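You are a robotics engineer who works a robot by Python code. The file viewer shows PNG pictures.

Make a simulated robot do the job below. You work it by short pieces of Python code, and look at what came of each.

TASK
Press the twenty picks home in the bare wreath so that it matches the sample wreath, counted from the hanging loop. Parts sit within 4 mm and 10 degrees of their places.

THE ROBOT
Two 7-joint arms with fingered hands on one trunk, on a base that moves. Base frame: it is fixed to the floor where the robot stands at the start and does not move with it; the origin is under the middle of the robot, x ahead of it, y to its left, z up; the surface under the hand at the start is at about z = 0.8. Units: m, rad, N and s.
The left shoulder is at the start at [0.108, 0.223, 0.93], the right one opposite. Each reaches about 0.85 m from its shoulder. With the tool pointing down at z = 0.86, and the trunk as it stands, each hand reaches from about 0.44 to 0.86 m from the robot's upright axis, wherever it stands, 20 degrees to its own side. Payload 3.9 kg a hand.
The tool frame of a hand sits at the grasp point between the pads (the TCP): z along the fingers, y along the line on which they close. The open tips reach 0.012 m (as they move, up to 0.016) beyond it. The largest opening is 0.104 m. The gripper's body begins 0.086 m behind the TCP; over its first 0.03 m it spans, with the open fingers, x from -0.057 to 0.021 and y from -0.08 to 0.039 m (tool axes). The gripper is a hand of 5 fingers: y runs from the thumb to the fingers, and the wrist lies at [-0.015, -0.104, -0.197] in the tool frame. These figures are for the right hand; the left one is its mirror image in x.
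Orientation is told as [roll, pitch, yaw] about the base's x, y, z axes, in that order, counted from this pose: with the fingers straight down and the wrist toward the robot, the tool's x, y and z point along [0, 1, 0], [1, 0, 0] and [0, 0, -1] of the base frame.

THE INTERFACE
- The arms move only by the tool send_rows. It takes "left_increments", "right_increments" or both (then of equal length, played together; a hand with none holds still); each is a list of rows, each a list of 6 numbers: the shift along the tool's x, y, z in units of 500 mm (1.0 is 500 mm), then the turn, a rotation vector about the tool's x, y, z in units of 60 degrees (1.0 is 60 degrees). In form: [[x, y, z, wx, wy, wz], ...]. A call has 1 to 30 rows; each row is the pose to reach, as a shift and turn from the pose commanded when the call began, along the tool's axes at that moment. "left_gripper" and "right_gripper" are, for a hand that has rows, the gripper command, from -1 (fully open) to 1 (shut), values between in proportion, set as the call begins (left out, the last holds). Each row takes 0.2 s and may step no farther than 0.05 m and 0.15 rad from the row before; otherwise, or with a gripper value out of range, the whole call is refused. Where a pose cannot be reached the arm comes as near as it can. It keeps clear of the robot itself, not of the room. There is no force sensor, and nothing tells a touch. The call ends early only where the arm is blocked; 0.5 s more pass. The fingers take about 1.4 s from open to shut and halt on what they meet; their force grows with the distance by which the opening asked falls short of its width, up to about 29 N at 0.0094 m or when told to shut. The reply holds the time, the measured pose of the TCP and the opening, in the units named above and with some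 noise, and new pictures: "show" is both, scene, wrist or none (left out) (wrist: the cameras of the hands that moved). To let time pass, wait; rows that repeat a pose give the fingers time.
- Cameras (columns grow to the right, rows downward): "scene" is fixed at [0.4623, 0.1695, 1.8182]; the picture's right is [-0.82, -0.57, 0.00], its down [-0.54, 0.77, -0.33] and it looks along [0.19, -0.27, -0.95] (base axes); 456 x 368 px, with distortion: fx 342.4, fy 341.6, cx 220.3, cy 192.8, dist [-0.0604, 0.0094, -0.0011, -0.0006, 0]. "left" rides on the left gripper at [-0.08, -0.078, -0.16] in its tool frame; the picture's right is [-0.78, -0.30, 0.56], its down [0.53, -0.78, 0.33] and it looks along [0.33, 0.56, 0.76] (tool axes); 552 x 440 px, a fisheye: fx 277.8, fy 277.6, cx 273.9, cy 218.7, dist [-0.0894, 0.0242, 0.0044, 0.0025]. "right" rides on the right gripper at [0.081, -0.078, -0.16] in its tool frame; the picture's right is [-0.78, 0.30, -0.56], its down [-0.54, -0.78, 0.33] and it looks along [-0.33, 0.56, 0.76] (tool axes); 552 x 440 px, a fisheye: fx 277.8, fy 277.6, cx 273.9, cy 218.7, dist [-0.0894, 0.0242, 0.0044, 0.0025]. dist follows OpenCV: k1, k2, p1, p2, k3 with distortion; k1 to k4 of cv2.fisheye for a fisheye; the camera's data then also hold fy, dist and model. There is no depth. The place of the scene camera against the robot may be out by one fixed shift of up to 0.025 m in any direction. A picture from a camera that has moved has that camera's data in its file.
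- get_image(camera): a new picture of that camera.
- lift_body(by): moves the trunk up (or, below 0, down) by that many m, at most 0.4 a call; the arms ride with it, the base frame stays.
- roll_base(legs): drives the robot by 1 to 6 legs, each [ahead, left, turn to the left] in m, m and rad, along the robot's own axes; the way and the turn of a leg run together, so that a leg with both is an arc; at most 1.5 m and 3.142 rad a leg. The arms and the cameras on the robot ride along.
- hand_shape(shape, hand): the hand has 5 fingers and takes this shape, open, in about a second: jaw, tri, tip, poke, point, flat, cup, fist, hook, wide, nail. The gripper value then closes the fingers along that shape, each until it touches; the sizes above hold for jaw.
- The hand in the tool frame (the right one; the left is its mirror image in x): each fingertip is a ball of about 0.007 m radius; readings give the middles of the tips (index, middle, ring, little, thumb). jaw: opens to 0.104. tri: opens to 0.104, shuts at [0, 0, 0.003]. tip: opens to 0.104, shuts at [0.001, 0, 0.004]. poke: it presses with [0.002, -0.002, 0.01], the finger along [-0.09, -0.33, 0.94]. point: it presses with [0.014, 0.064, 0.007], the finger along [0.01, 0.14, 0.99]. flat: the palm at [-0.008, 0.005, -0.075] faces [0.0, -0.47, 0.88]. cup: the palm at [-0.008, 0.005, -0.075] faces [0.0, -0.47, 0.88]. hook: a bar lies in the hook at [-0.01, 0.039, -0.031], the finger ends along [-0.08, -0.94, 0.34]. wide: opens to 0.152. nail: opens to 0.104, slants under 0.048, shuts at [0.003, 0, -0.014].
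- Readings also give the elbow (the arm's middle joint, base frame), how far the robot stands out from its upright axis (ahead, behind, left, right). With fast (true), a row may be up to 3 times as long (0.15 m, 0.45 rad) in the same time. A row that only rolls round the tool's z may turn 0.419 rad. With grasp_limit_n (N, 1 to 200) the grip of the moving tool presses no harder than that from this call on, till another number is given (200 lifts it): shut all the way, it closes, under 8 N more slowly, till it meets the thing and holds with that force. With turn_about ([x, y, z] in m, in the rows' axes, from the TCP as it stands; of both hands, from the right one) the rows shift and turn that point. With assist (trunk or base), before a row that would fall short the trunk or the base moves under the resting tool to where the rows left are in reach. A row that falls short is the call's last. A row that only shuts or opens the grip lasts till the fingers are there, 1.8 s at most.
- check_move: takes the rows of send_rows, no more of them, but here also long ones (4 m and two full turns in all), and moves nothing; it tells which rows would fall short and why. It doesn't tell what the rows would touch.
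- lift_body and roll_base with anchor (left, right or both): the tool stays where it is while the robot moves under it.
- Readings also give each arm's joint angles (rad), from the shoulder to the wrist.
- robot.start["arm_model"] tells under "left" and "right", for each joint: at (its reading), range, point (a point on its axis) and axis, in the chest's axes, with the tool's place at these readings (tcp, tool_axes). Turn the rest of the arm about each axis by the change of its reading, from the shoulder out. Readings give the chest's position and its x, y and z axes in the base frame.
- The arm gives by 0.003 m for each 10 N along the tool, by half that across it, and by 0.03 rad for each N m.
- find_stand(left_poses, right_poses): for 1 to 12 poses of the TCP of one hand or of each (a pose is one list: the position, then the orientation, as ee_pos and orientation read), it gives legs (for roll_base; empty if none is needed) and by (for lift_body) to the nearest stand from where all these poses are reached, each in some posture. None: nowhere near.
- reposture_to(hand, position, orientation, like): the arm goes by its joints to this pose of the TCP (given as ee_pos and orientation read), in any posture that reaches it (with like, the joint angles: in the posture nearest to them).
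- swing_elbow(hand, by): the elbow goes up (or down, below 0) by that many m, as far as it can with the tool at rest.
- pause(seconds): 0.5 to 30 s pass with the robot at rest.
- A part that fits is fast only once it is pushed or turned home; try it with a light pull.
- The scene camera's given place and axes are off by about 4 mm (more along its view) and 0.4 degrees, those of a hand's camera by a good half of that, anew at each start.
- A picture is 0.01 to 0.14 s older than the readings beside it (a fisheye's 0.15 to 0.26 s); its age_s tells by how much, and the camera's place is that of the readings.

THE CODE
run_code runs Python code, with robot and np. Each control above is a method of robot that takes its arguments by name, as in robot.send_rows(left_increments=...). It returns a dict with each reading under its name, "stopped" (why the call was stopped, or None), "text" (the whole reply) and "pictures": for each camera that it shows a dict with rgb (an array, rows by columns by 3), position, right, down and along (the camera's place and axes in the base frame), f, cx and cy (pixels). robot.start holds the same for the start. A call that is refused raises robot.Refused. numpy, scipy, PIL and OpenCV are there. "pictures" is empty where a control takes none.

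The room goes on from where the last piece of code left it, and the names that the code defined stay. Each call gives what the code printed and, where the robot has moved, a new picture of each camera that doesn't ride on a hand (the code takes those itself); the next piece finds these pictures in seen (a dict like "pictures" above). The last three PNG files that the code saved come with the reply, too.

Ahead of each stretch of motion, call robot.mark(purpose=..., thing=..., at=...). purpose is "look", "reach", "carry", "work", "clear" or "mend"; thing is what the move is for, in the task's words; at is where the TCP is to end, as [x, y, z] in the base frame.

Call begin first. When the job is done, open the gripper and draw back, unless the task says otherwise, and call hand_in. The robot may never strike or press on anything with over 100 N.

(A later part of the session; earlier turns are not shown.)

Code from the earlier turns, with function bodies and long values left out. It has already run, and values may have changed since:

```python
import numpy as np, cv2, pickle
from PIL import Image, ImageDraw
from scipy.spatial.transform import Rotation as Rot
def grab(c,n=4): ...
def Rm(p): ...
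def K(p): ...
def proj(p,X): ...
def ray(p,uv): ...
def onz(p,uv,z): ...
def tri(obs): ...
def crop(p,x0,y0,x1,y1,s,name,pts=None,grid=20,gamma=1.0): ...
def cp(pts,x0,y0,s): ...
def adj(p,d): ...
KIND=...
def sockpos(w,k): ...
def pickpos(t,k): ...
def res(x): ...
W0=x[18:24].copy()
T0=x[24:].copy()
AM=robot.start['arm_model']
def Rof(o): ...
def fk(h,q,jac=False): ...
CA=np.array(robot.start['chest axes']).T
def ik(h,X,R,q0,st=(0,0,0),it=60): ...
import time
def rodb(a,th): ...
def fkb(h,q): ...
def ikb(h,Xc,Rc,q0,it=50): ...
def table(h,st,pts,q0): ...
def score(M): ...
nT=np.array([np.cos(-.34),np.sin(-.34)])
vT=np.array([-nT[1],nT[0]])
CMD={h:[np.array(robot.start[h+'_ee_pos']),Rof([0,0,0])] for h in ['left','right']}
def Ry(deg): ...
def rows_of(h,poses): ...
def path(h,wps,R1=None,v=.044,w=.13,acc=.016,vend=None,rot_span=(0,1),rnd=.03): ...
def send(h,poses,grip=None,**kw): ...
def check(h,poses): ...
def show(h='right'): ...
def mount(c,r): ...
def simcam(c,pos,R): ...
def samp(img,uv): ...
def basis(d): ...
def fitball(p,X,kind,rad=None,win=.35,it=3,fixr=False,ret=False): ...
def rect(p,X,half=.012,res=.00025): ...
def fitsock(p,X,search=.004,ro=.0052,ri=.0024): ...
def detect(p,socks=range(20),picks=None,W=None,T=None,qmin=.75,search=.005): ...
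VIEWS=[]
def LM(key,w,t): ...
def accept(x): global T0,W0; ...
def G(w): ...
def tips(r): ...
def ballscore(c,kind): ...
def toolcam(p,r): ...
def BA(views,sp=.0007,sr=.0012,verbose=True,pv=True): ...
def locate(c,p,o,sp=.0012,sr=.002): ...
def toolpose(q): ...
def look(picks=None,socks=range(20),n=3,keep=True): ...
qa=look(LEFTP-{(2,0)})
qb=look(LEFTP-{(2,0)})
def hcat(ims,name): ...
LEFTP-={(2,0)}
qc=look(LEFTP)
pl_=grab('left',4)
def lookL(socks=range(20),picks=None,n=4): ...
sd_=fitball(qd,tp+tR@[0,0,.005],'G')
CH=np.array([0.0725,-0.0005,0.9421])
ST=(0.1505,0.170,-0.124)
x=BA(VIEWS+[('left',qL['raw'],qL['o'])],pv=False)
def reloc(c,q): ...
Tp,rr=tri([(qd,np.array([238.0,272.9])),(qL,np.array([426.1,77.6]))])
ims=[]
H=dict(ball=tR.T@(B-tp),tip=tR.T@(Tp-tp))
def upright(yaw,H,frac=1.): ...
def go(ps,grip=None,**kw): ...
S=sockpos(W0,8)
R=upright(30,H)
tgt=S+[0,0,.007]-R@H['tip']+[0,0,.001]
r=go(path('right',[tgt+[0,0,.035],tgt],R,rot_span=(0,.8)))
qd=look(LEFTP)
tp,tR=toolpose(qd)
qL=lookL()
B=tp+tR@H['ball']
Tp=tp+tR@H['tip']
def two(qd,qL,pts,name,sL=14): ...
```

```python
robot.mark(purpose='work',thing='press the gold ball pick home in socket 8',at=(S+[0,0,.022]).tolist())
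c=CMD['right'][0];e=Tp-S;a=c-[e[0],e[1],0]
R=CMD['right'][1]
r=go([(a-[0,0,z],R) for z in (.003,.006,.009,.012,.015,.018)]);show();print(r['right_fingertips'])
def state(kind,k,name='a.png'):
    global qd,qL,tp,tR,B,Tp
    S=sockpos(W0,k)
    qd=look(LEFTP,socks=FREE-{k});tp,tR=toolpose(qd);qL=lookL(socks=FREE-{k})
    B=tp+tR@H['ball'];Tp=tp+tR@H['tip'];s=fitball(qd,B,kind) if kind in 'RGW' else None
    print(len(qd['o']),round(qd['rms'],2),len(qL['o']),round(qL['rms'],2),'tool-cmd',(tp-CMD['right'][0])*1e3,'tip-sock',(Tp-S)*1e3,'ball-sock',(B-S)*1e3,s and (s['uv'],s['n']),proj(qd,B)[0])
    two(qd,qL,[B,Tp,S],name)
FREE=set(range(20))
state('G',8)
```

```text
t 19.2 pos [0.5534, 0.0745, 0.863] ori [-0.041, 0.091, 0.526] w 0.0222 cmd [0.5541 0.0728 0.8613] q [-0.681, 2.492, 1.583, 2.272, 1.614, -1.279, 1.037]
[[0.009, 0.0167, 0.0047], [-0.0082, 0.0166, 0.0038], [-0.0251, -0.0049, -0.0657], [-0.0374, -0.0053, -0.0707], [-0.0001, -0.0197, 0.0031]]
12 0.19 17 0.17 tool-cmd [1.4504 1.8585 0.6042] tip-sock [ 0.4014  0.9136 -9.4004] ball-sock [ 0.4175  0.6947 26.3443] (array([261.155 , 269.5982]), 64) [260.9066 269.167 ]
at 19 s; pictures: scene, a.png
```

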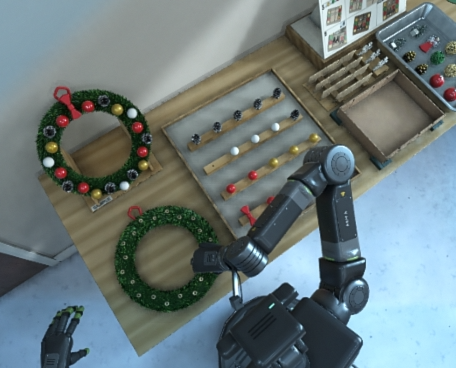

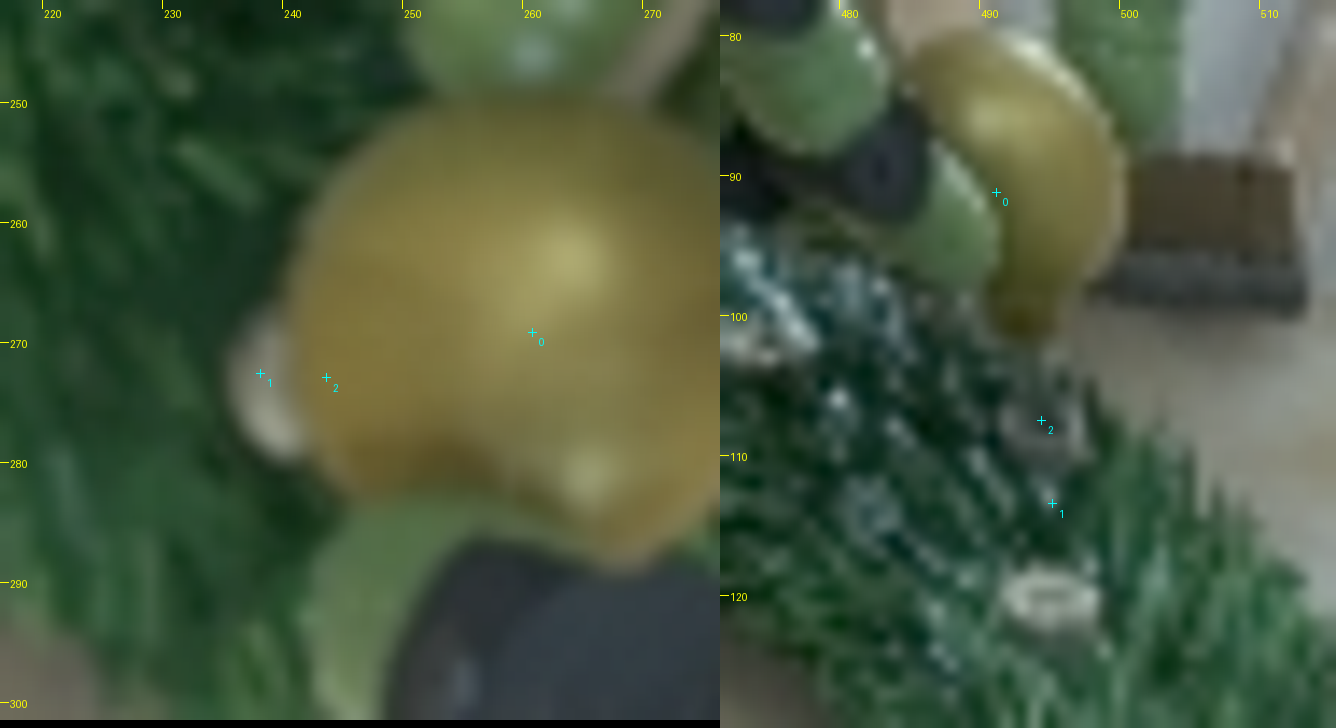

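```python
a=CMD['right'][0]-[.0002,.0004,0]
r=go([(a-[0,0,z],R) for z in (.003,.006,.008,.010,.0125)],1.0,grasp_limit_n=20);show();print(r['right_fingertips'])
state('G',8)
```

```text
t 20.5 pos [0.5536, 0.0735, 0.8539] ori [-0.041, 0.088, 0.525] w 0.02 cmd [0.5539 0.0724 0.8488] q [-0.735, 2.489, 1.58, 2.292, 1.559, -1.278, 1.054]
[[0.0087, 0.016, 0.0037], [-0.0084, 0.0176, 0.0033], [-0.0251, -0.0049, -0.0657], [-0.0374, -0.0053, -0.0707], [-0.0001, -0.0197, 0.0031]]
12 0.15 15 0.15 tool-cmd [1.9081 1.734  3.1345] tip-sock [  0.68     0.4124 -19.3708] ball-sock [ 0.6787  0.1736 16.3738] (array([261.1682, 269.4434]), 67) [260.9066 269.167 ]
at 21 s; pictures: scene, a.png
```

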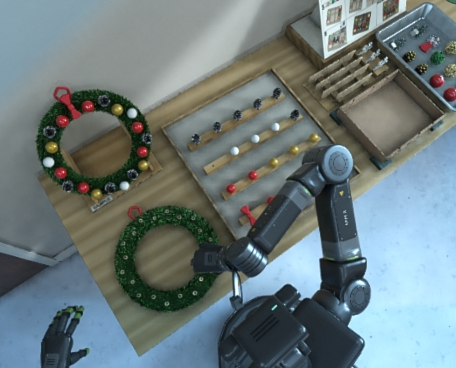

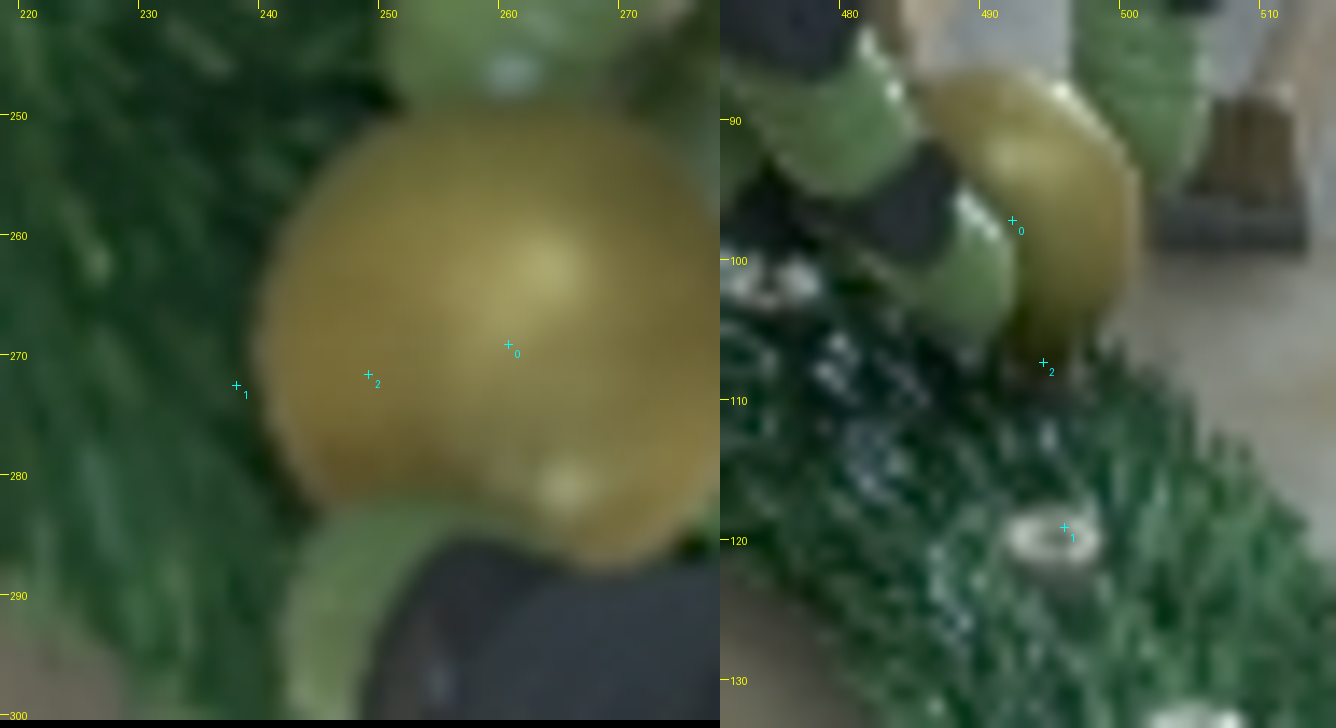

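```python
a=CMD['right'][0].copy()
r=go([(a-[0,0,z],R) for z in (.0015,.003)]);show();print(r['right_fingertips'])
state('G',8)
```

```text
t 21.1 pos [0.5539, 0.0736, 0.8534] ori [-0.041, 0.086, 0.525] w 0.0204 cmd [0.5539 0.0724 0.8458] q [-0.735, 2.487, 1.576, 2.292, 1.555, -1.274, 1.054]
[[0.0087, 0.016, 0.0037], [-0.0084, 0.0176, 0.0033], [-0.0251, -0.0049, -0.0657], [-0.0374, -0.0053, -0.0707], [-0.0001, -0.0197, 0.0031]]
12 0.18 16 0.16 tool-cmd [2.5055 1.8025 5.6023] tip-sock [  1.3316   0.5084 -19.9043] ball-sock [ 1.2845  0.2462 15.8401] (array([261.3562, 269.886 ]), 69) [260.9066 269.167 ]
at 21 s; pictures: scene, a.png
```

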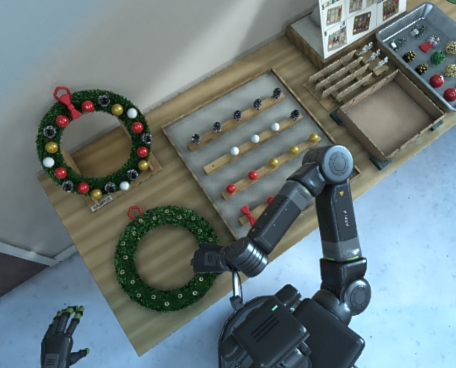

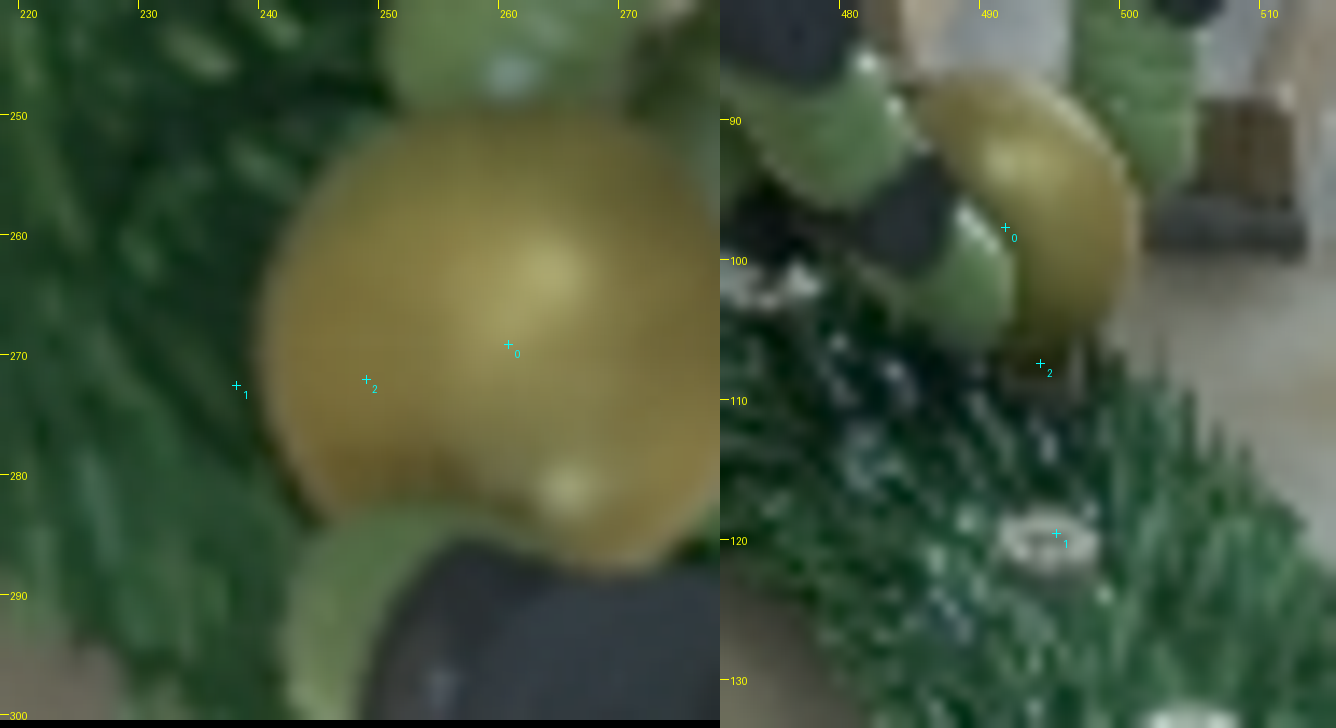

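```python
a=CMD['right'][0].copy()
r=go([(a+[0,0,z],R) for z in (.003,.005)]);show()
qL0=grab('left',3)
a=CMD['right'][0].copy()
r=go([(a+[0,0,z],R) for z in (0,.0015,.003,.005)],1.0,grasp_limit_n=1.5);show();print(r['right_fingertips'])
state('G',8)
hcat([crop(qL0,440,70,530,160,7,None,gamma=.7),crop(qL,440,70,530,160,7,None,gamma=.7)],'b.png')
print(qL['e'],qd['e'])
```

```text
t 21.9 pos [0.554, 0.0734, 0.854] ori [-0.041, 0.089, 0.525] w 0.0202 cmd [0.5539 0.0724 0.8508] q [-0.73, 2.487, 1.578, 2.29, 1.564, -1.276, 1.051]
t 23.2 pos [0.5546, 0.0737, 0.8551] ori [-0.039, 0.091, 0.526] w 0.0221 cmd [0.5539 0.0724 0.8558] q [-0.721, 2.487, 1.578, 2.288, 1.574, -1.278, 1.047]
[[0.0086, 0.0181, 0.0055], [-0.0096, 0.0182, 0.0038], [-0.025, -0.0057, -0.0613], [-0.0373, -0.0071, -0.067], [0.0014, -0.0206, 0.0022]]
12 0.1 17 0.19 tool-cmd [ 2.251   1.005  -2.0056] tip-sock [  0.9193  -0.4019 -17.5077] ball-sock [ 1.0066 -0.5694 18.2372] (array([259.4348, 269.5873]), 64) [260.9066 269.167 ]
[-0.      0.0003 -0.0007 -0.0003  0.0014 -0.    ] [-0.0011 -0.0012  0.0017  0.0019 -0.0003  0.0002]
at 23 s; pictures: scene, a.png, b.png
```

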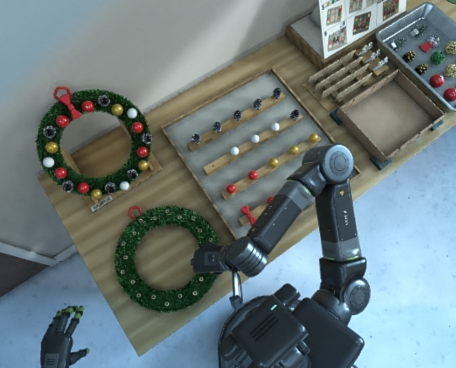

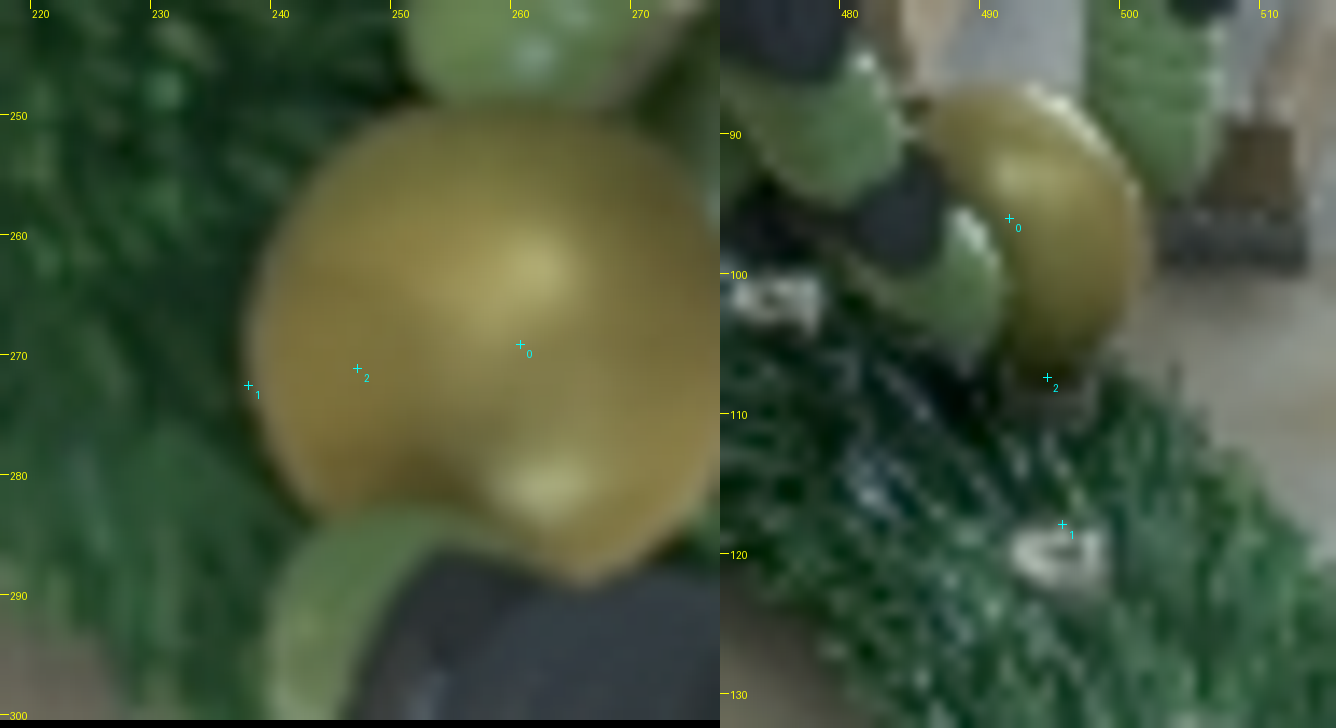

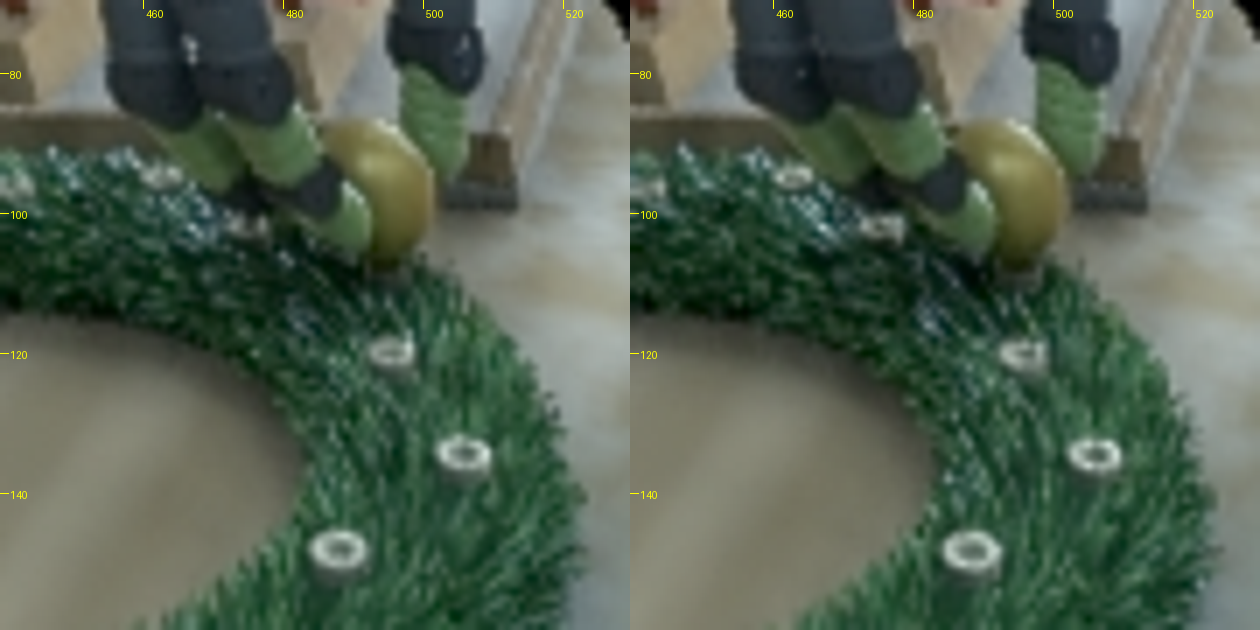

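```python
FREE-={8}
def toC(X,R,st=None):
    st=st or ST;Rb=Rot.from_euler('z',st[2]).as_matrix();return CA.T@(Rb.T@(np.array(X)-[st[0],st[1],0])-CH),CA.T@Rb.T@R
def toB(Xc,st=None):
    st=st or ST;Rb=Rot.from_euler('z',st[2]).as_matrix();return (CH+Xc@CA.T)@Rb.T+[st[0],st[1],0]
rng=np.random.default_rng(0);RG=np.array(AM['right']['range'])
def sols(X,R,n=60,st=None,good=True):
    xc,rc=toC(X,R,st);q0=rng.uniform(RG[:,0],RG[:,1],(n,7));q0[:,5]=-abs(q0[:,5]);q0[:,4]=abs(q0[:,4]);q0[:,6]*=.4
    q0[:,1]=rng.uniform(0,1.5,n) if good else rng.uniform(1.65,2.5,n)
    q=q0.copy()
    for i in range(60):
        x_,r_,J,pt=fkb('right',q);e=np.c_[xc-x_,Rot.from_matrix(rc@r_.transpose(0,2,1)).as_rotvec()*.2];Jt=J.transpose(0,2,1)
        dq=np.einsum('nij,nj->ni',Jt@np.linalg.inv(J@Jt+1e-4*np.eye(6)),e);dq*=np.minimum(1,.3/np.maximum(abs(dq).max(1),1e-9))[:,None];q=np.clip(q+dq,RG[:,0],RG[:,1])
    ok=(np.linalg.norm(e,axis=1)<.001)&((q[:,1]<1.57)==good)&(q[:,5]<0)&(q[:,4]>0);q=q[ok];m=np.minimum(q-RG[:,0],RG[:,1]-q).min(1);o=np.argsort(-m)
    return q[o],m[o],toB(pt[ok][o][:,3],st)
for k in [(0,1),(0,2),(0,3),(0,4),(1,2),(1,3),(1,4),(2,1),(2,4),(3,0),(3,4)]:
  for y in (-25,0):
    q,m,el=sols(pickpos(T0,k)+[0,0,.04],Ry(y),120)
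    print(k,y,len(q),*( (q[0].round(2),m[0].round(2),el[0].round(2),'q1 range',q[:,0].min().round(2),q[:,0].max().round(2)) if len(q) else ()))
for k,y in [(12,10),(13,80),(3,80),(6,55),(18,20),(0,70),(10,0)]:
    q,m,el=sols(sockpos(W0,k)+[0,0,.04],Ry(y),120);print('s',k,y,len(q),*( (q[0].round(2),m[0].round(2),el[0].round(2)) if len(q) else ()))
```

```text
(0, 1) -25 46 [ 2.74  1.39 -1.73  2.41  1.52 -1.73  1.26] 0.1 [ 0.25 -0.39  0.98] q1 range 1.7 2.97
(0, 1) 0 51 [ 1.45  1.44 -0.37  2.35  1.6  -1.66  0.73] 0.16 [ 0.24 -0.39  0.92] q1 range 1.24 2.97
(0, 2) -25 47 [-0.88  1.48  1.94  2.35  1.51 -1.73  0.94] 0.16 [ 0.18 -0.39  0.93] q1 range -1.15 0.79
(0, 2) 0 51 [-0.85  1.4   1.89  2.25  1.7  -1.54  0.42] 0.26 [ 0.15 -0.38  0.92] q1 range -1.15 0.78
(0, 3) -25 57 [-0.8   1.3   1.87  2.22  1.5  -1.69  0.62] 0.3 [ 0.12 -0.37  0.91] q1 range -1.15 0.27
(0, 3) 0 59 [-0.7   1.27  1.77  2.09  1.72 -1.61  0.13] 0.4 [ 0.12 -0.37  0.89] q1 range -1.15 0.43
(0, 4) -25 47 [-0.75  1.2   1.84  2.02  1.49 -1.67  0.33] 0.33 [ 0.1  -0.36  0.89] q1 range -1.15 0.14
(0, 4) 0 60 [-0.77  1.21  1.84  1.87  1.74 -1.63 -0.15] 0.37 [ 0.1  -0.36  0.89] q1 range -1.15 0.22
(1, 2) -25 52 [ 2.55  1.47 -1.68  2.05  1.37 -1.58  0.84] 0.42 [ 0.23 -0.39  0.96] q1 range 1.24 2.97
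(1, 2) 0 49 [ 2.39  1.53 -1.51  1.95  1.59 -1.43  0.32] 0.56 [ 0.22 -0.39  0.95] q1 range 1.13 2.97
(1, 3) -25 50 [-0.66  1.53  1.57  1.93  1.37 -1.57  0.58] 0.44 [ 0.19 -0.39  0.93] q1 range -1.15 0.99
(1, 3) 0 49 [-0.6   1.51  1.51  1.8   1.63 -1.48  0.06] 0.53 [ 0.19 -0.39  0.93] q1 range -1.15 1.02
(1, 4) -25 52 [-0.5   1.44  1.46  1.76  1.37 -1.57  0.31] 0.43 [ 0.17 -0.39  0.91] q1 range -1.15 0.89
(1, 4) 0 57 [-0.62  1.46  1.57  1.59  1.65 -1.53 -0.19] 0.48 [ 0.18 -0.39  0.92] q1 range -1.15 0.96
(2, 1) -25 62 [ 2.4   1.1  -1.69  1.73  1.31 -1.44  0.92] 0.56 [ 0.34 -0.36  1.  ] q1 range 1.51 2.97
(2, 1) 0 66 [ 2.23  1.16 -1.48  1.65  1.49 -1.33  0.39] 0.68 [ 0.33 -0.37  0.98] q1 range 1.44 2.97
(2, 4) -25 38 [ 2.2   1.43 -1.36  1.39  1.36 -1.42  0.23] 0.58 [ 0.25 -0.39  0.95] q1 range 1.36 2.97
(2, 4) 0 44 [ 2.35  1.39 -1.54  1.19  1.68 -1.41 -0.32] 0.6 [ 0.26 -0.39  0.96] q1 range 1.46 2.97
(3, 0) -25 59 [ 2.29  0.72 -1.68  1.22  1.32 -1.34  0.83] 0.66 [ 0.45 -0.29  1.02] q1 range 1.64 2.72
(3, 0) 0 79 [ 2.2   0.77 -1.52  1.16  1.48 -1.25  0.29] 0.75 [ 0.44 -0.31  1.  ] q1 range 1.66 2.7
(3, 4) -25 47 [ 2.25  1.09 -1.49  0.82  1.41 -1.29  0.02] 0.71 [ 0.35 -0.36  0.98] q1 range 1.77 2.72
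(3, 4) 0 67 [ 2.03  0.72  0.25  0.4   0.17 -1.62 -0.84] 0.36 [ 0.44 -0.31  0.97] q1 range 2.02 2.47
s 12 10 66 [ 2.43  0.09 -1.55  1.91  1.42 -1.45  1.58] 0.49 [ 0.51 -0.11  1.09]
s 13 80 71 [ 2.24  0.22 -1.53  1.59  1.97 -1.03 -0.15] 0.62 [ 0.53 -0.15  1.03]
s 3 80 71 [ 2.13  0.62 -1.47  1.4   2.12 -1.33 -0.72] 0.68 [ 0.48 -0.27  0.99]
s 6 55 67 [ 2.46  0.92 -1.74  2.07  1.94 -1.    0.07] 0.44 [ 0.38 -0.33  1.04]
s 18 20 72 [ 2.23  0.14 -1.59  1.25  1.44 -1.18  0.71] 0.54 [ 0.54 -0.13  1.03]
s 0 70 77 [ 2.14  0.27 -1.52  0.96  2.07 -1.26 -0.66] 0.67 [ 0.53 -0.17  1.  ]
s 10 0 55 [ 2.53  0.24 -1.55  2.17  1.52 -1.53  1.83] 0.34 [ 0.49 -0.16  1.11]
at 23 s; pictures: none, as the robot has not moved
```

```python
import copy
AM['rg']=copy.deepcopy(AM['right']);AM['rg']['range'][0][0]=1.0;AM['rg']['range'][1][1]=1.57
q0=[2.2,.8,-1.5,1.6,1.5,-1.4,.5]
pk=[(0,0),(0,1),(0,4),(1,4),(3,0),(3,4),(0,2),(0,3)];sk=[0,3,5,7,9,11,13,15,17,19]
pts=[pickpos(T0,k)+[0,0,.03] for k in pk]+[sockpos(W0,k)+[0,0,.04] for k in sk]
YW=np.arange(-60,91,15)
def score(M):
    s=[M[0][abs(YW-67)<=10].max()]+[M[i].max() for i in range(1,len(pk))]
    for i,k in enumerate(sk):
        a=np.degrees(W0[3])-18*k+(90 if k==0 else 0);d=abs((YW-a+90)%180-90);s.append(M[len(pk)+i][d<=(8 if k==0 else 25)].max())
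    return np.array(s)
t=time.time();out=[]
for u in [.02,.06,.10]:
    for v in [.2,.26,.32,.38,.44]:
      for hd in [-.3,-.45,-.6,-.75,-.9]:
        b=u*nT+v*vT;s=score(table('rg',(b[0],b[1],hd),pts,q0));out.append((round(s.min(),2),u,v,hd,b.round(3),s.round(2)))
for o in sorted(out,key=lambda o:-o[0])[:14]:print(*o)
print(time.time()-t)
```

```text
0.07 0.1 0.2 -0.3 [0.161 0.155] [0.57 0.43 0.07 0.27 0.77 0.71 0.27 0.17 0.24 0.47 0.75 0.52 0.41 0.25 0.28 0.24 0.24 0.35]
0.07 0.1 0.26 -0.3 [0.181 0.212] [0.47 0.31 0.07 0.24 0.77 0.63 0.2  0.11 0.46 0.44 0.69 0.44 0.3  0.32 0.46 0.43 0.44 0.53]
0.0 0.1 0.26 -0.45 [0.181 0.212] [0.62 0.49 0.23 0.42 0.69 0.1  0.37 0.29 0.   0.4  0.73 0.58 0.36 0.29 0.25 0.21 0.2  0.3 ]
-0.02 0.1 0.32 -0.3 [0.201 0.268] [ 0.35  0.23  0.07  0.28  0.76 -0.02  0.15  0.08  0.52  0.41  0.67  0.4   0.15  0.31  0.64  0.61  0.62  0.71]
-0.13 0.06 0.26 -0.3 [0.143 0.225] [ 0.5   0.39  0.12  0.36  0.76 -0.13  0.26  0.18  0.09  0.38  0.71  0.58  0.37  0.37  0.43  0.39  0.39  0.48]
-0.21 0.06 0.2 -0.3 [0.123 0.169] [ 0.62  0.47  0.17  0.33  0.72  0.46  0.36  0.23 -0.21  0.4   0.75  0.66  0.47  0.28  0.25  0.19  0.18  0.28]
-0.23 0.1 0.32 -0.45 [0.201 0.268] [ 0.53  0.4   0.19  0.44  0.77 -0.23  0.33  0.23  0.3   0.42  0.69  0.53  0.26  0.35  0.43  0.39  0.39  0.48]
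-0.32 0.1 0.38 -0.3 [0.221 0.325] [ 0.25  0.18  0.08  0.33  0.75 -0.32  0.08  0.05  0.49  0.37  0.56  0.4   0.05  0.24  0.67  0.78  0.79  0.77]
-0.33 0.06 0.26 -0.45 [0.143 0.225] [ 0.62  0.53  0.29  0.52  0.31 -0.31  0.41  0.35 -0.33  0.31  0.7   0.73  0.47  0.3   0.21  0.15  0.13  0.21]
-0.34 0.06 0.32 -0.3 [0.163 0.282] [ 0.42  0.29  0.12  0.34  0.73 -0.34  0.2   0.13  0.45  0.38  0.67  0.55  0.24  0.37  0.61  0.57  0.57  0.65]
-0.38 0.1 0.2 -0.45 [0.161 0.155] [ 0.6   0.61  0.26  0.44  0.58  0.61  0.45  0.34 -0.38  0.36  0.72  0.66  0.49  0.11  0.07  0.01 -0.06  0.09]
-0.4 0.02 0.26 -0.3 [0.106 0.238] [ 0.58  0.44  0.24  0.41  0.09 -0.4   0.34  0.24 -0.34  0.37  0.68  0.74  0.45  0.43  0.39  0.33  0.31  0.39]
-0.44 0.1 0.32 -0.6 [0.201 0.268] [ 0.57  0.58  0.37  0.62  0.39 -0.44  0.47  0.4  -0.25  0.33  0.67  0.67  0.37  0.34  0.22  0.18  0.16  0.24]
-0.46 0.1 0.38 -0.45 [0.221 0.325] [ 0.43  0.35  0.22  0.45  0.74 -0.46  0.24  0.22  0.45  0.42  0.64  0.52  0.15  0.29  0.6   0.56  0.56  0.64]
13.934464931488037
at 23 s; pictures: none, as the robot has not moved
```

```python
robot_limit=dict(grasp_limit_n=12)
def release_and_hover(k,yaw,wopen=.033,hz=.036,up=.06,thing=None,extra=None):
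    X=pickpos(T0,k);c,Rc=CMD['right'];tgt=X+[0,0,hz]
    top=max(c[2]+up,.915)
    ps=path('right',[np.r_[c[:2],top]]+(extra or [])+[np.r_[tgt[:2],top+.005],tgt],Ry(yaw),rnd=[.03]+[.1]*len(extra or [])+[.028],rot_span=(.12,.9))
    ps=[(c.copy(),Rc.copy())]+ps
    robot.mark(purpose='reach',thing=thing or NAME[KIND[k]],at=(X+[0,0,.006]).tolist())
    return go(ps,G(wopen),grasp_limit_n=12)
NAME={'R':'red ball pick','G':'gold ball pick','W':'white ball pick','C':'pine cone pick','B':'bow pick'}
r=release_and_hover((0,4),-5);show()
qd=look(LEFTP,socks=FREE);tp,tR=toolpose(qd);X=pickpos(T0,(0,4));print(list(qd['o']),qd['e'],qd['rms'],tp-CMD['right'][0],tR.T@(X-tp))
qL=lookL(socks=FREE);print(len(qL['o']),qL['e'],qL['rms'])
crop(qd,0,0,552,440,2,'a.png',grid=50)
S=sockpos(W0,8);crop(qL,440,70,530,160,9,'b.png',gamma=.7,pts=proj(qL,[S,S+[0,0,.0165]]))
```

```text
t 27.9 pos [0.4299, -0.414, 0.8851] ori [0.004, 0.0, -0.084] w 0.0315 cmd [ 0.4288 -0.4123  0.8861] q [-0.508, 1.208, 1.66, 1.915, 1.627, -1.719, -0.045]
[('p', (0, 1)), ('p', (1, 2)), ('p', (0, 4)), ('p', (2, 1)), ('p', (0, 2)), ('p', (2, 2)), ('p', (1, 0)), ('p', (1, 3)), ('p', (1, 1)), ('p', (0, 3)), ('p', (2, 3))] [-0.0001  0.0002 -0.001  -0.0008 -0.0032 -0.0026] 0.15554262517245837 [ 0.0001 -0.0008  0.0001] [ 0.0007 -0.0001  0.0361]
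21 [ 0.0001 -0.0014  0.0002 -0.0018  0.002  -0.0006] 0.2212837547482507
at 28 s; pictures: scene, a.png, b.png
```

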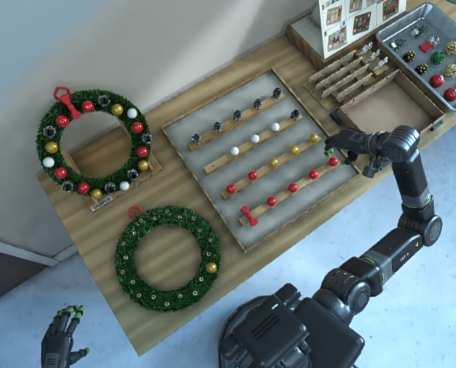

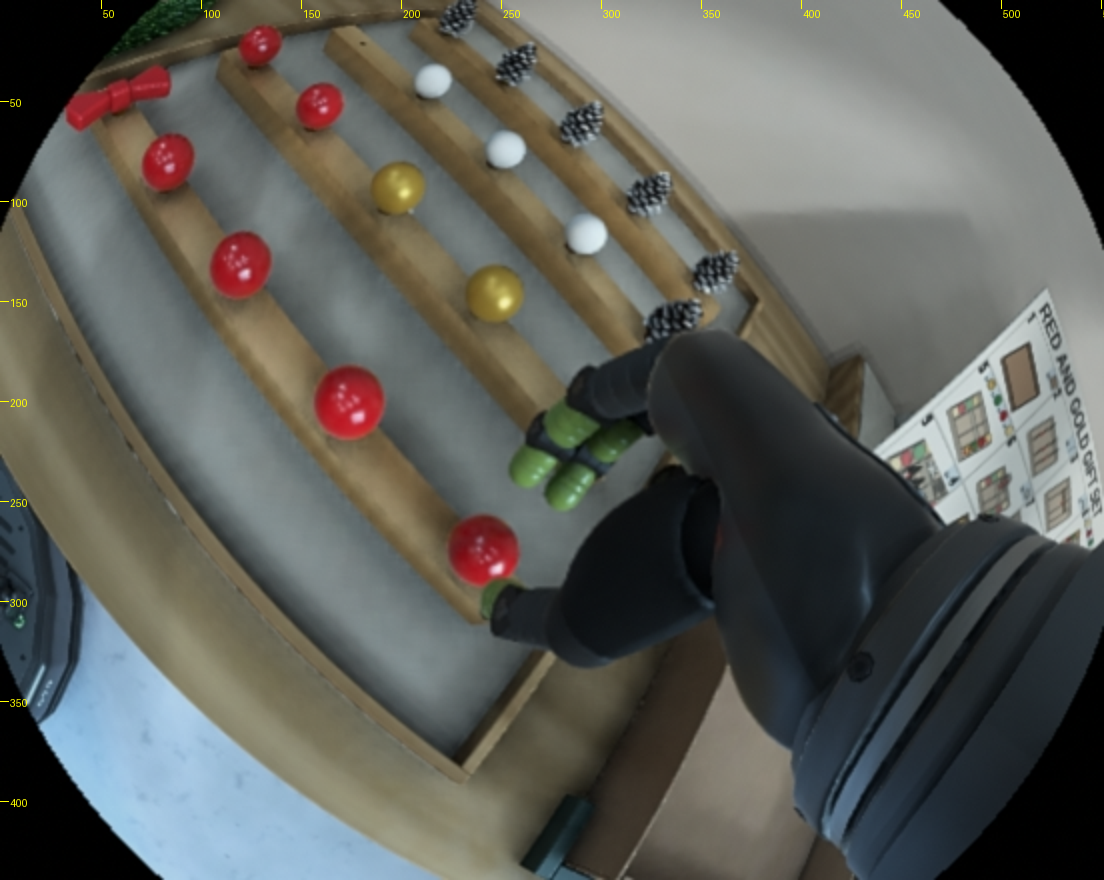

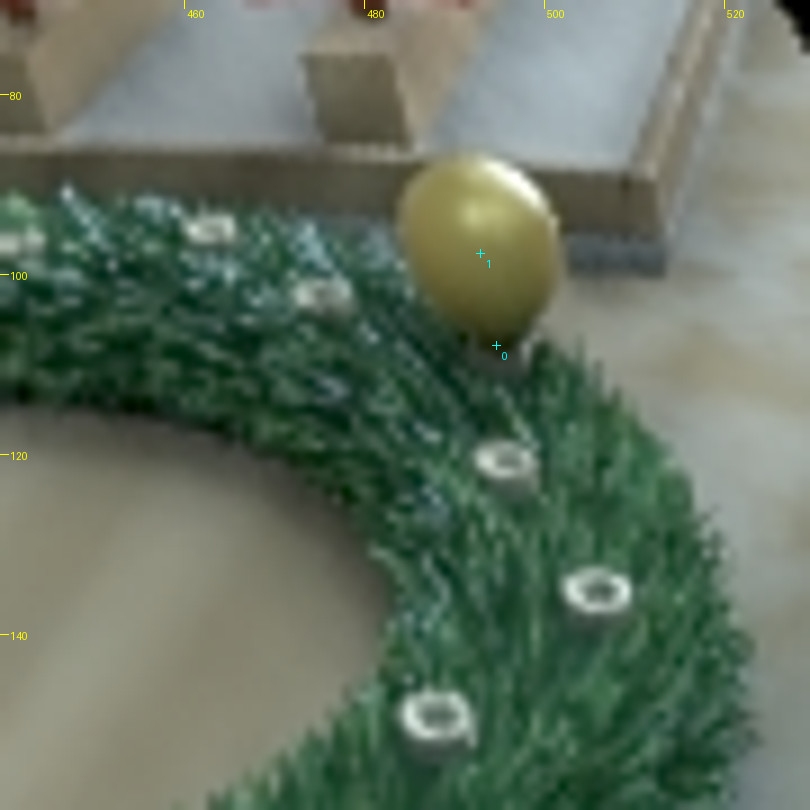

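```python
EQ={'R':np.array([-.0002,-.0008,.0058]),'G':np.array([-.0002,-.0008,.0058]),'W':np.array([-.0002,-.0008,.0055])}
def onplane(q,uv,z): return onz(q,uv,z)[0]
def grasp_ball(k,tol=.0008,force=12):
    global qd,qa,qb,H
    kind=KIND[k];X=pickpos(T0,k)
    tp,tR=toolpose(qd);s=fitball(qd,X,kind);Xm=onplane(qd,s['uv'],X[2]);print('seen-grid',(Xm-X)*1e3,s['n'])
    d=tR@(tR.T@(Xm-tp)-EQ[kind]);go(path('right',[CMD['right'][0]+d]))
    for i in range(2):
        qa=look(LEFTP-{k},socks=FREE);tp,tR=toolpose(qa);sa=fitball(qa,X,kind);Xa=onplane(qa,sa['uv'],X[2]);e=tR.T@(Xa-tp)-EQ[kind]
        print('at grasp',len(qa['o']),'err',e*1e3,sa['uv'],sa['n'],'tool-cmd',(tp-CMD['right'][0])*1e3)
        if np.hypot(*e[:2])<tol or i==1:break
        go([(CMD['right'][0]+tR@(e*[1,1,0]),CMD['right'][1])])
    r=go([tuple(CMD['right'])],1.0,grasp_limit_n=force);LEFTP.discard(k)
    qb=look(LEFTP,socks=FREE);tp,tR=toolpose(qb);sb=fitball(qb,X,kind);Xb=onplane(qb,sb['uv'],X[2])
    print('closed',r['right_grip_width'],np.array(r['right_fingertips'])[[0,1,4]].tolist(),sb['uv'],sb['n'],'in tool',tR.T@(Xb-tp)*1e3,'moved',tR.T@(Xb-Xa)*1e3)
    b=tR.T@(Xb-tp);mv=tR.T@(Xb-Xa);H=dict(ball=b,tip=b+np.r_[-1.3*mv[:2],LEN[kind]],kind=kind)
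    hcat([crop(qa,220,220,310,320,6,None,gamma=.7),crop(qb,220,220,310,320,6,None,gamma=.7)],'g.png')
LEN={'R':.0357,'G':.0357,'W':.0342}
grasp_ball((0,4))
c=CMD['right'][0]
for k,y in [(7,30),(12,10),(10,10)]:
    S=sockpos(W0,k)+[0,0,.05];ps=path('right',[np.r_[c[:2],.935],np.r_[S[:2],.935],S],Ry(y),rnd=[.04,.035],rot_span=(.1,.9));print(k,len(ps),check('right',ps).split('\n')[0])
```

```text
seen-grid [-0.011   0.0911  0.    ] 70
at grasp 9 err [-0.7286 -0.2546 -0.4838] [262.4547 270.0318] 76 tool-cmd [ 0.1573 -0.412  -0.4104]
closed 0.0215 [[0.009, 0.0165, 0.0035], [-0.0088, 0.0187, 0.0036], [-0.0002, -0.0193, 0.0036]] [263.4218 271.0967] 69 in tool [-1.5265 -1.7929  4.4704] moved [-0.3781 -0.4325 -0.0001]
7 16 every row is in reach
12 20 right hand would fall short: row 15, 16, 17, 18, 19, 20 (row 15: joint 2 at its end (1 is at the shoulder); short by 0.033 m and 0.017 rad; another posture of the arm reaches the last pose; with assist the robot looks for a place from which the rows are in reach)
10 18 right hand would fall short: row 15, 16, 17, 18 (row 15: joint 2 at its end (1 is at the shoulder); short by 0.04 m and 0.017 rad; another posture of the arm reaches the last pose; with assist the robot looks for a place from which the rows are in reach)
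at 30 s; pictures: scene, g.png
```

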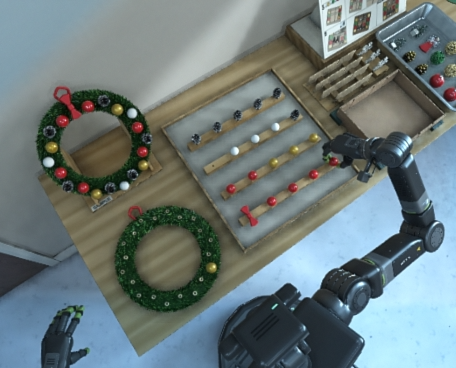

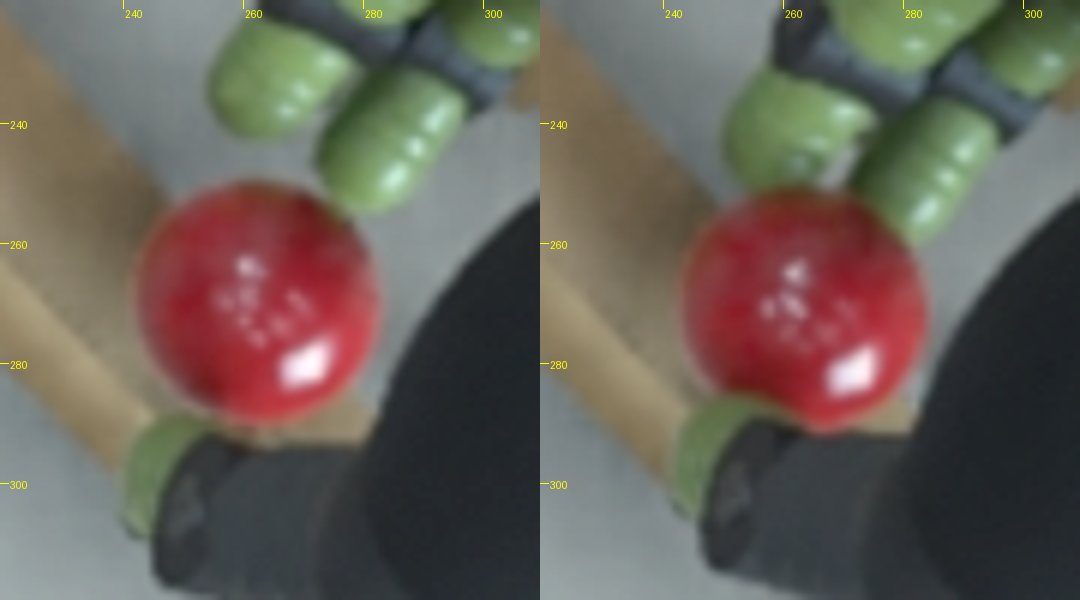

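```python
OFFW=np.array([.0012,.0012,.0007])
def carry(k,yaw,h=.009,top=.935,extra=None,off=None):
    global BG
    BG=qL
    S=sockpos(W0,k);R=upright(yaw,H);tgt=S+[0,0,h]-R@H['tip']-(OFFW if off is None else off);c=CMD['right'][0]
    robot.mark(purpose='carry',thing=f"{NAME[H['kind']]} to socket {k}",at=(tgt-[0,0,h+.019]).tolist())
    R0_=CMD['right'][1];first=[(c+[0,0,z],R0_) for z in (.005,.014)]
    sv=CMD['right'];CMD['right']=[c+[0,0,.014],R0_]
    ps=first+path('right',[np.r_[c[:2],top]]+(extra or [])+[np.r_[tgt[:2],top],tgt],R,rnd=[.045]+[.1]*len(extra or [])+[.04],rot_span=(.08,.9))[1:]
    CMD['right']=sv
    return go(ps)
def measure(k,name='a.png'):
    global qd,qL,tp,tR,B,Tp
    S=sockpos(W0,k);kind=H['kind']
    qd=look(LEFTP,socks=FREE-{k},n=4);tp,tR=toolpose(qd);qL=lookL(socks=FREE-{k})
    B=tp+tR@H['ball']
    if kind in 'RGW':
        s=fitball(qd,B,kind);sL=fitball(qL,B,kind,win=.2,fixr=True)
        Bn=qd['position']+s['d']*((B-qd['position'])@s['d'])
        if sL: Bt,rr=tri([(qd,s['uv']),(qL,sL['uv'])]);print('ball px',s['uv'],s['n'],'left n',sL['n'],'stereo in tool',tR.T@(Bt-tp)*1e3,rr)
        dlt=tR.T@(Bn-B);H['ball']=H['ball']+dlt;H['tip']=H['tip']+dlt;print('shift in hand',dlt*1e3)
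    B=tp+tR@H['ball'];Tp=tp+tR@H['tip']
    print(len(qd['o']),round(qd['rms'],2),len(qL['o']),round(qL['rms'],2),'tool-cmd',(tp-CMD['right'][0])*1e3,'tip-sock',(Tp-S)*1e3,'ball-sock',(B-S)*1e3,'tip px',proj(qd,Tp)[0],proj(qL,Tp)[0])
    view(k,name)
def view(k,name='a.png'):
    S=sockpos(W0,k);pts=[B,Tp,S];v=proj(qd,Tp)[0].round().astype(int);u=proj(qL,(B+S)/2)[0].round().astype(int)
    n=int(np.clip(.036/np.linalg.norm(B-qL['position'])*278,18,40));s=720//(2*n)
    hcat([crop(qd,v[0]-16,v[1]-18,v[0]+16,v[1]+18,20,None,gamma=.7,pts=proj(qd,pts),grid=5),crop(qL,u[0]-int(n*.8),u[1]-n,u[0]+int(n*.8),u[1]+n,s,None,gamma=.6,pts=proj(qL,pts),grid=5)],name)
r=carry(7,30);show();measure(7)
```

```text
t 33.7 pos [0.5848, 0.0473, 0.8762] ori [-0.012, 0.018, 0.525] w 0.0 cmd [0.5852 0.0456 0.8774] q [-0.731, 2.368, 1.6, 2.231, 1.585, -1.236, 0.897]
Traceback (most recent call last):
  File "code33", line 30, in <module>
    r=carry(7,30);show();measure(7)
                         ~~~~~~~^^^
  File "code33", line 20, in measure
    Bn=qd['position']+s['d']*((B-qd['position'])@s['d'])
                      ~^^^^^
TypeError: 'NoneType' object is not subscriptable
at 34 s; pictures: scene
```

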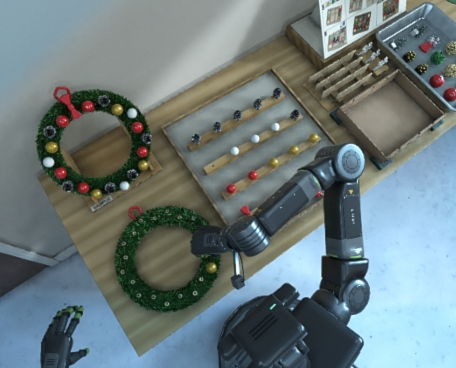

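```python
print(r['text'])
ps_=grab('scene',4);crop(ps_,0,0,456,368,3,'a.png',grid=50)
crop(qd,0,0,552,440,2,'b.png',grid=50,gamma=.8)
crop(qL,330,0,552,220,5,'c.png',grid=50,gamma=.7)
```

```text
time_s: 33.7
left_ee_pos: [0.7298, 0.4019, 0.8854]
left_orientation: [-0.173, -0.434, -0.844]
left_grip_width: 0.1037
left_shape: jaw
left_fingertips: [[-0.0066, 0.0582, 0.0025], [0.011, 0.0599, 0.0043], [0.0273, 0.0602, 0.0001], [0.0427, 0.0576, -0.018], [0.0002, -0.0589, 0.002]]
left_joint angles: [1.241, 1.34, -0.482, 1.82, 2.032, -1.03, -0.342]
left_elbow: [0.3978, 0.6802, 0.8886]
right_ee_pos: [0.5848, 0.0473, 0.8762]
right_orientation: [-0.012, 0.018, 0.525]
right_grip_width: 0.0
right_shape: tri
right_fingertips: [[0.0092, 0.0037, 0.0038], [-0.0095, 0.0032, 0.0033], [-0.0248, -0.0057, -0.0651], [-0.0367, -0.0063, -0.0702], [0.0, -0.0016, 0.0014]]
right_joint angles: [-0.731, 2.368, 1.6, 2.231, 1.585, -1.236, 0.897]
right_elbow: [0.4212, -0.3034, 1.0478]
right joints allow a turn about the tool's z of: [0.524, -1.571]
trunk travel left (down, up): [-0.074, 0.318]
robot x, y, heading: [0.1513, 0.1709, -0.123]
stands out: [0.624, 0.452, 0.61, 0.5]
chest position: [0.2224, 0.1605, 0.9417]
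chest axes: [[0.9303, -0.1146, -0.3485], [0.1219, 0.9925, -0.0011], [0.346, -0.0414, 0.9373]]
at 34 s; pictures: a.png, b.png, c.png
```

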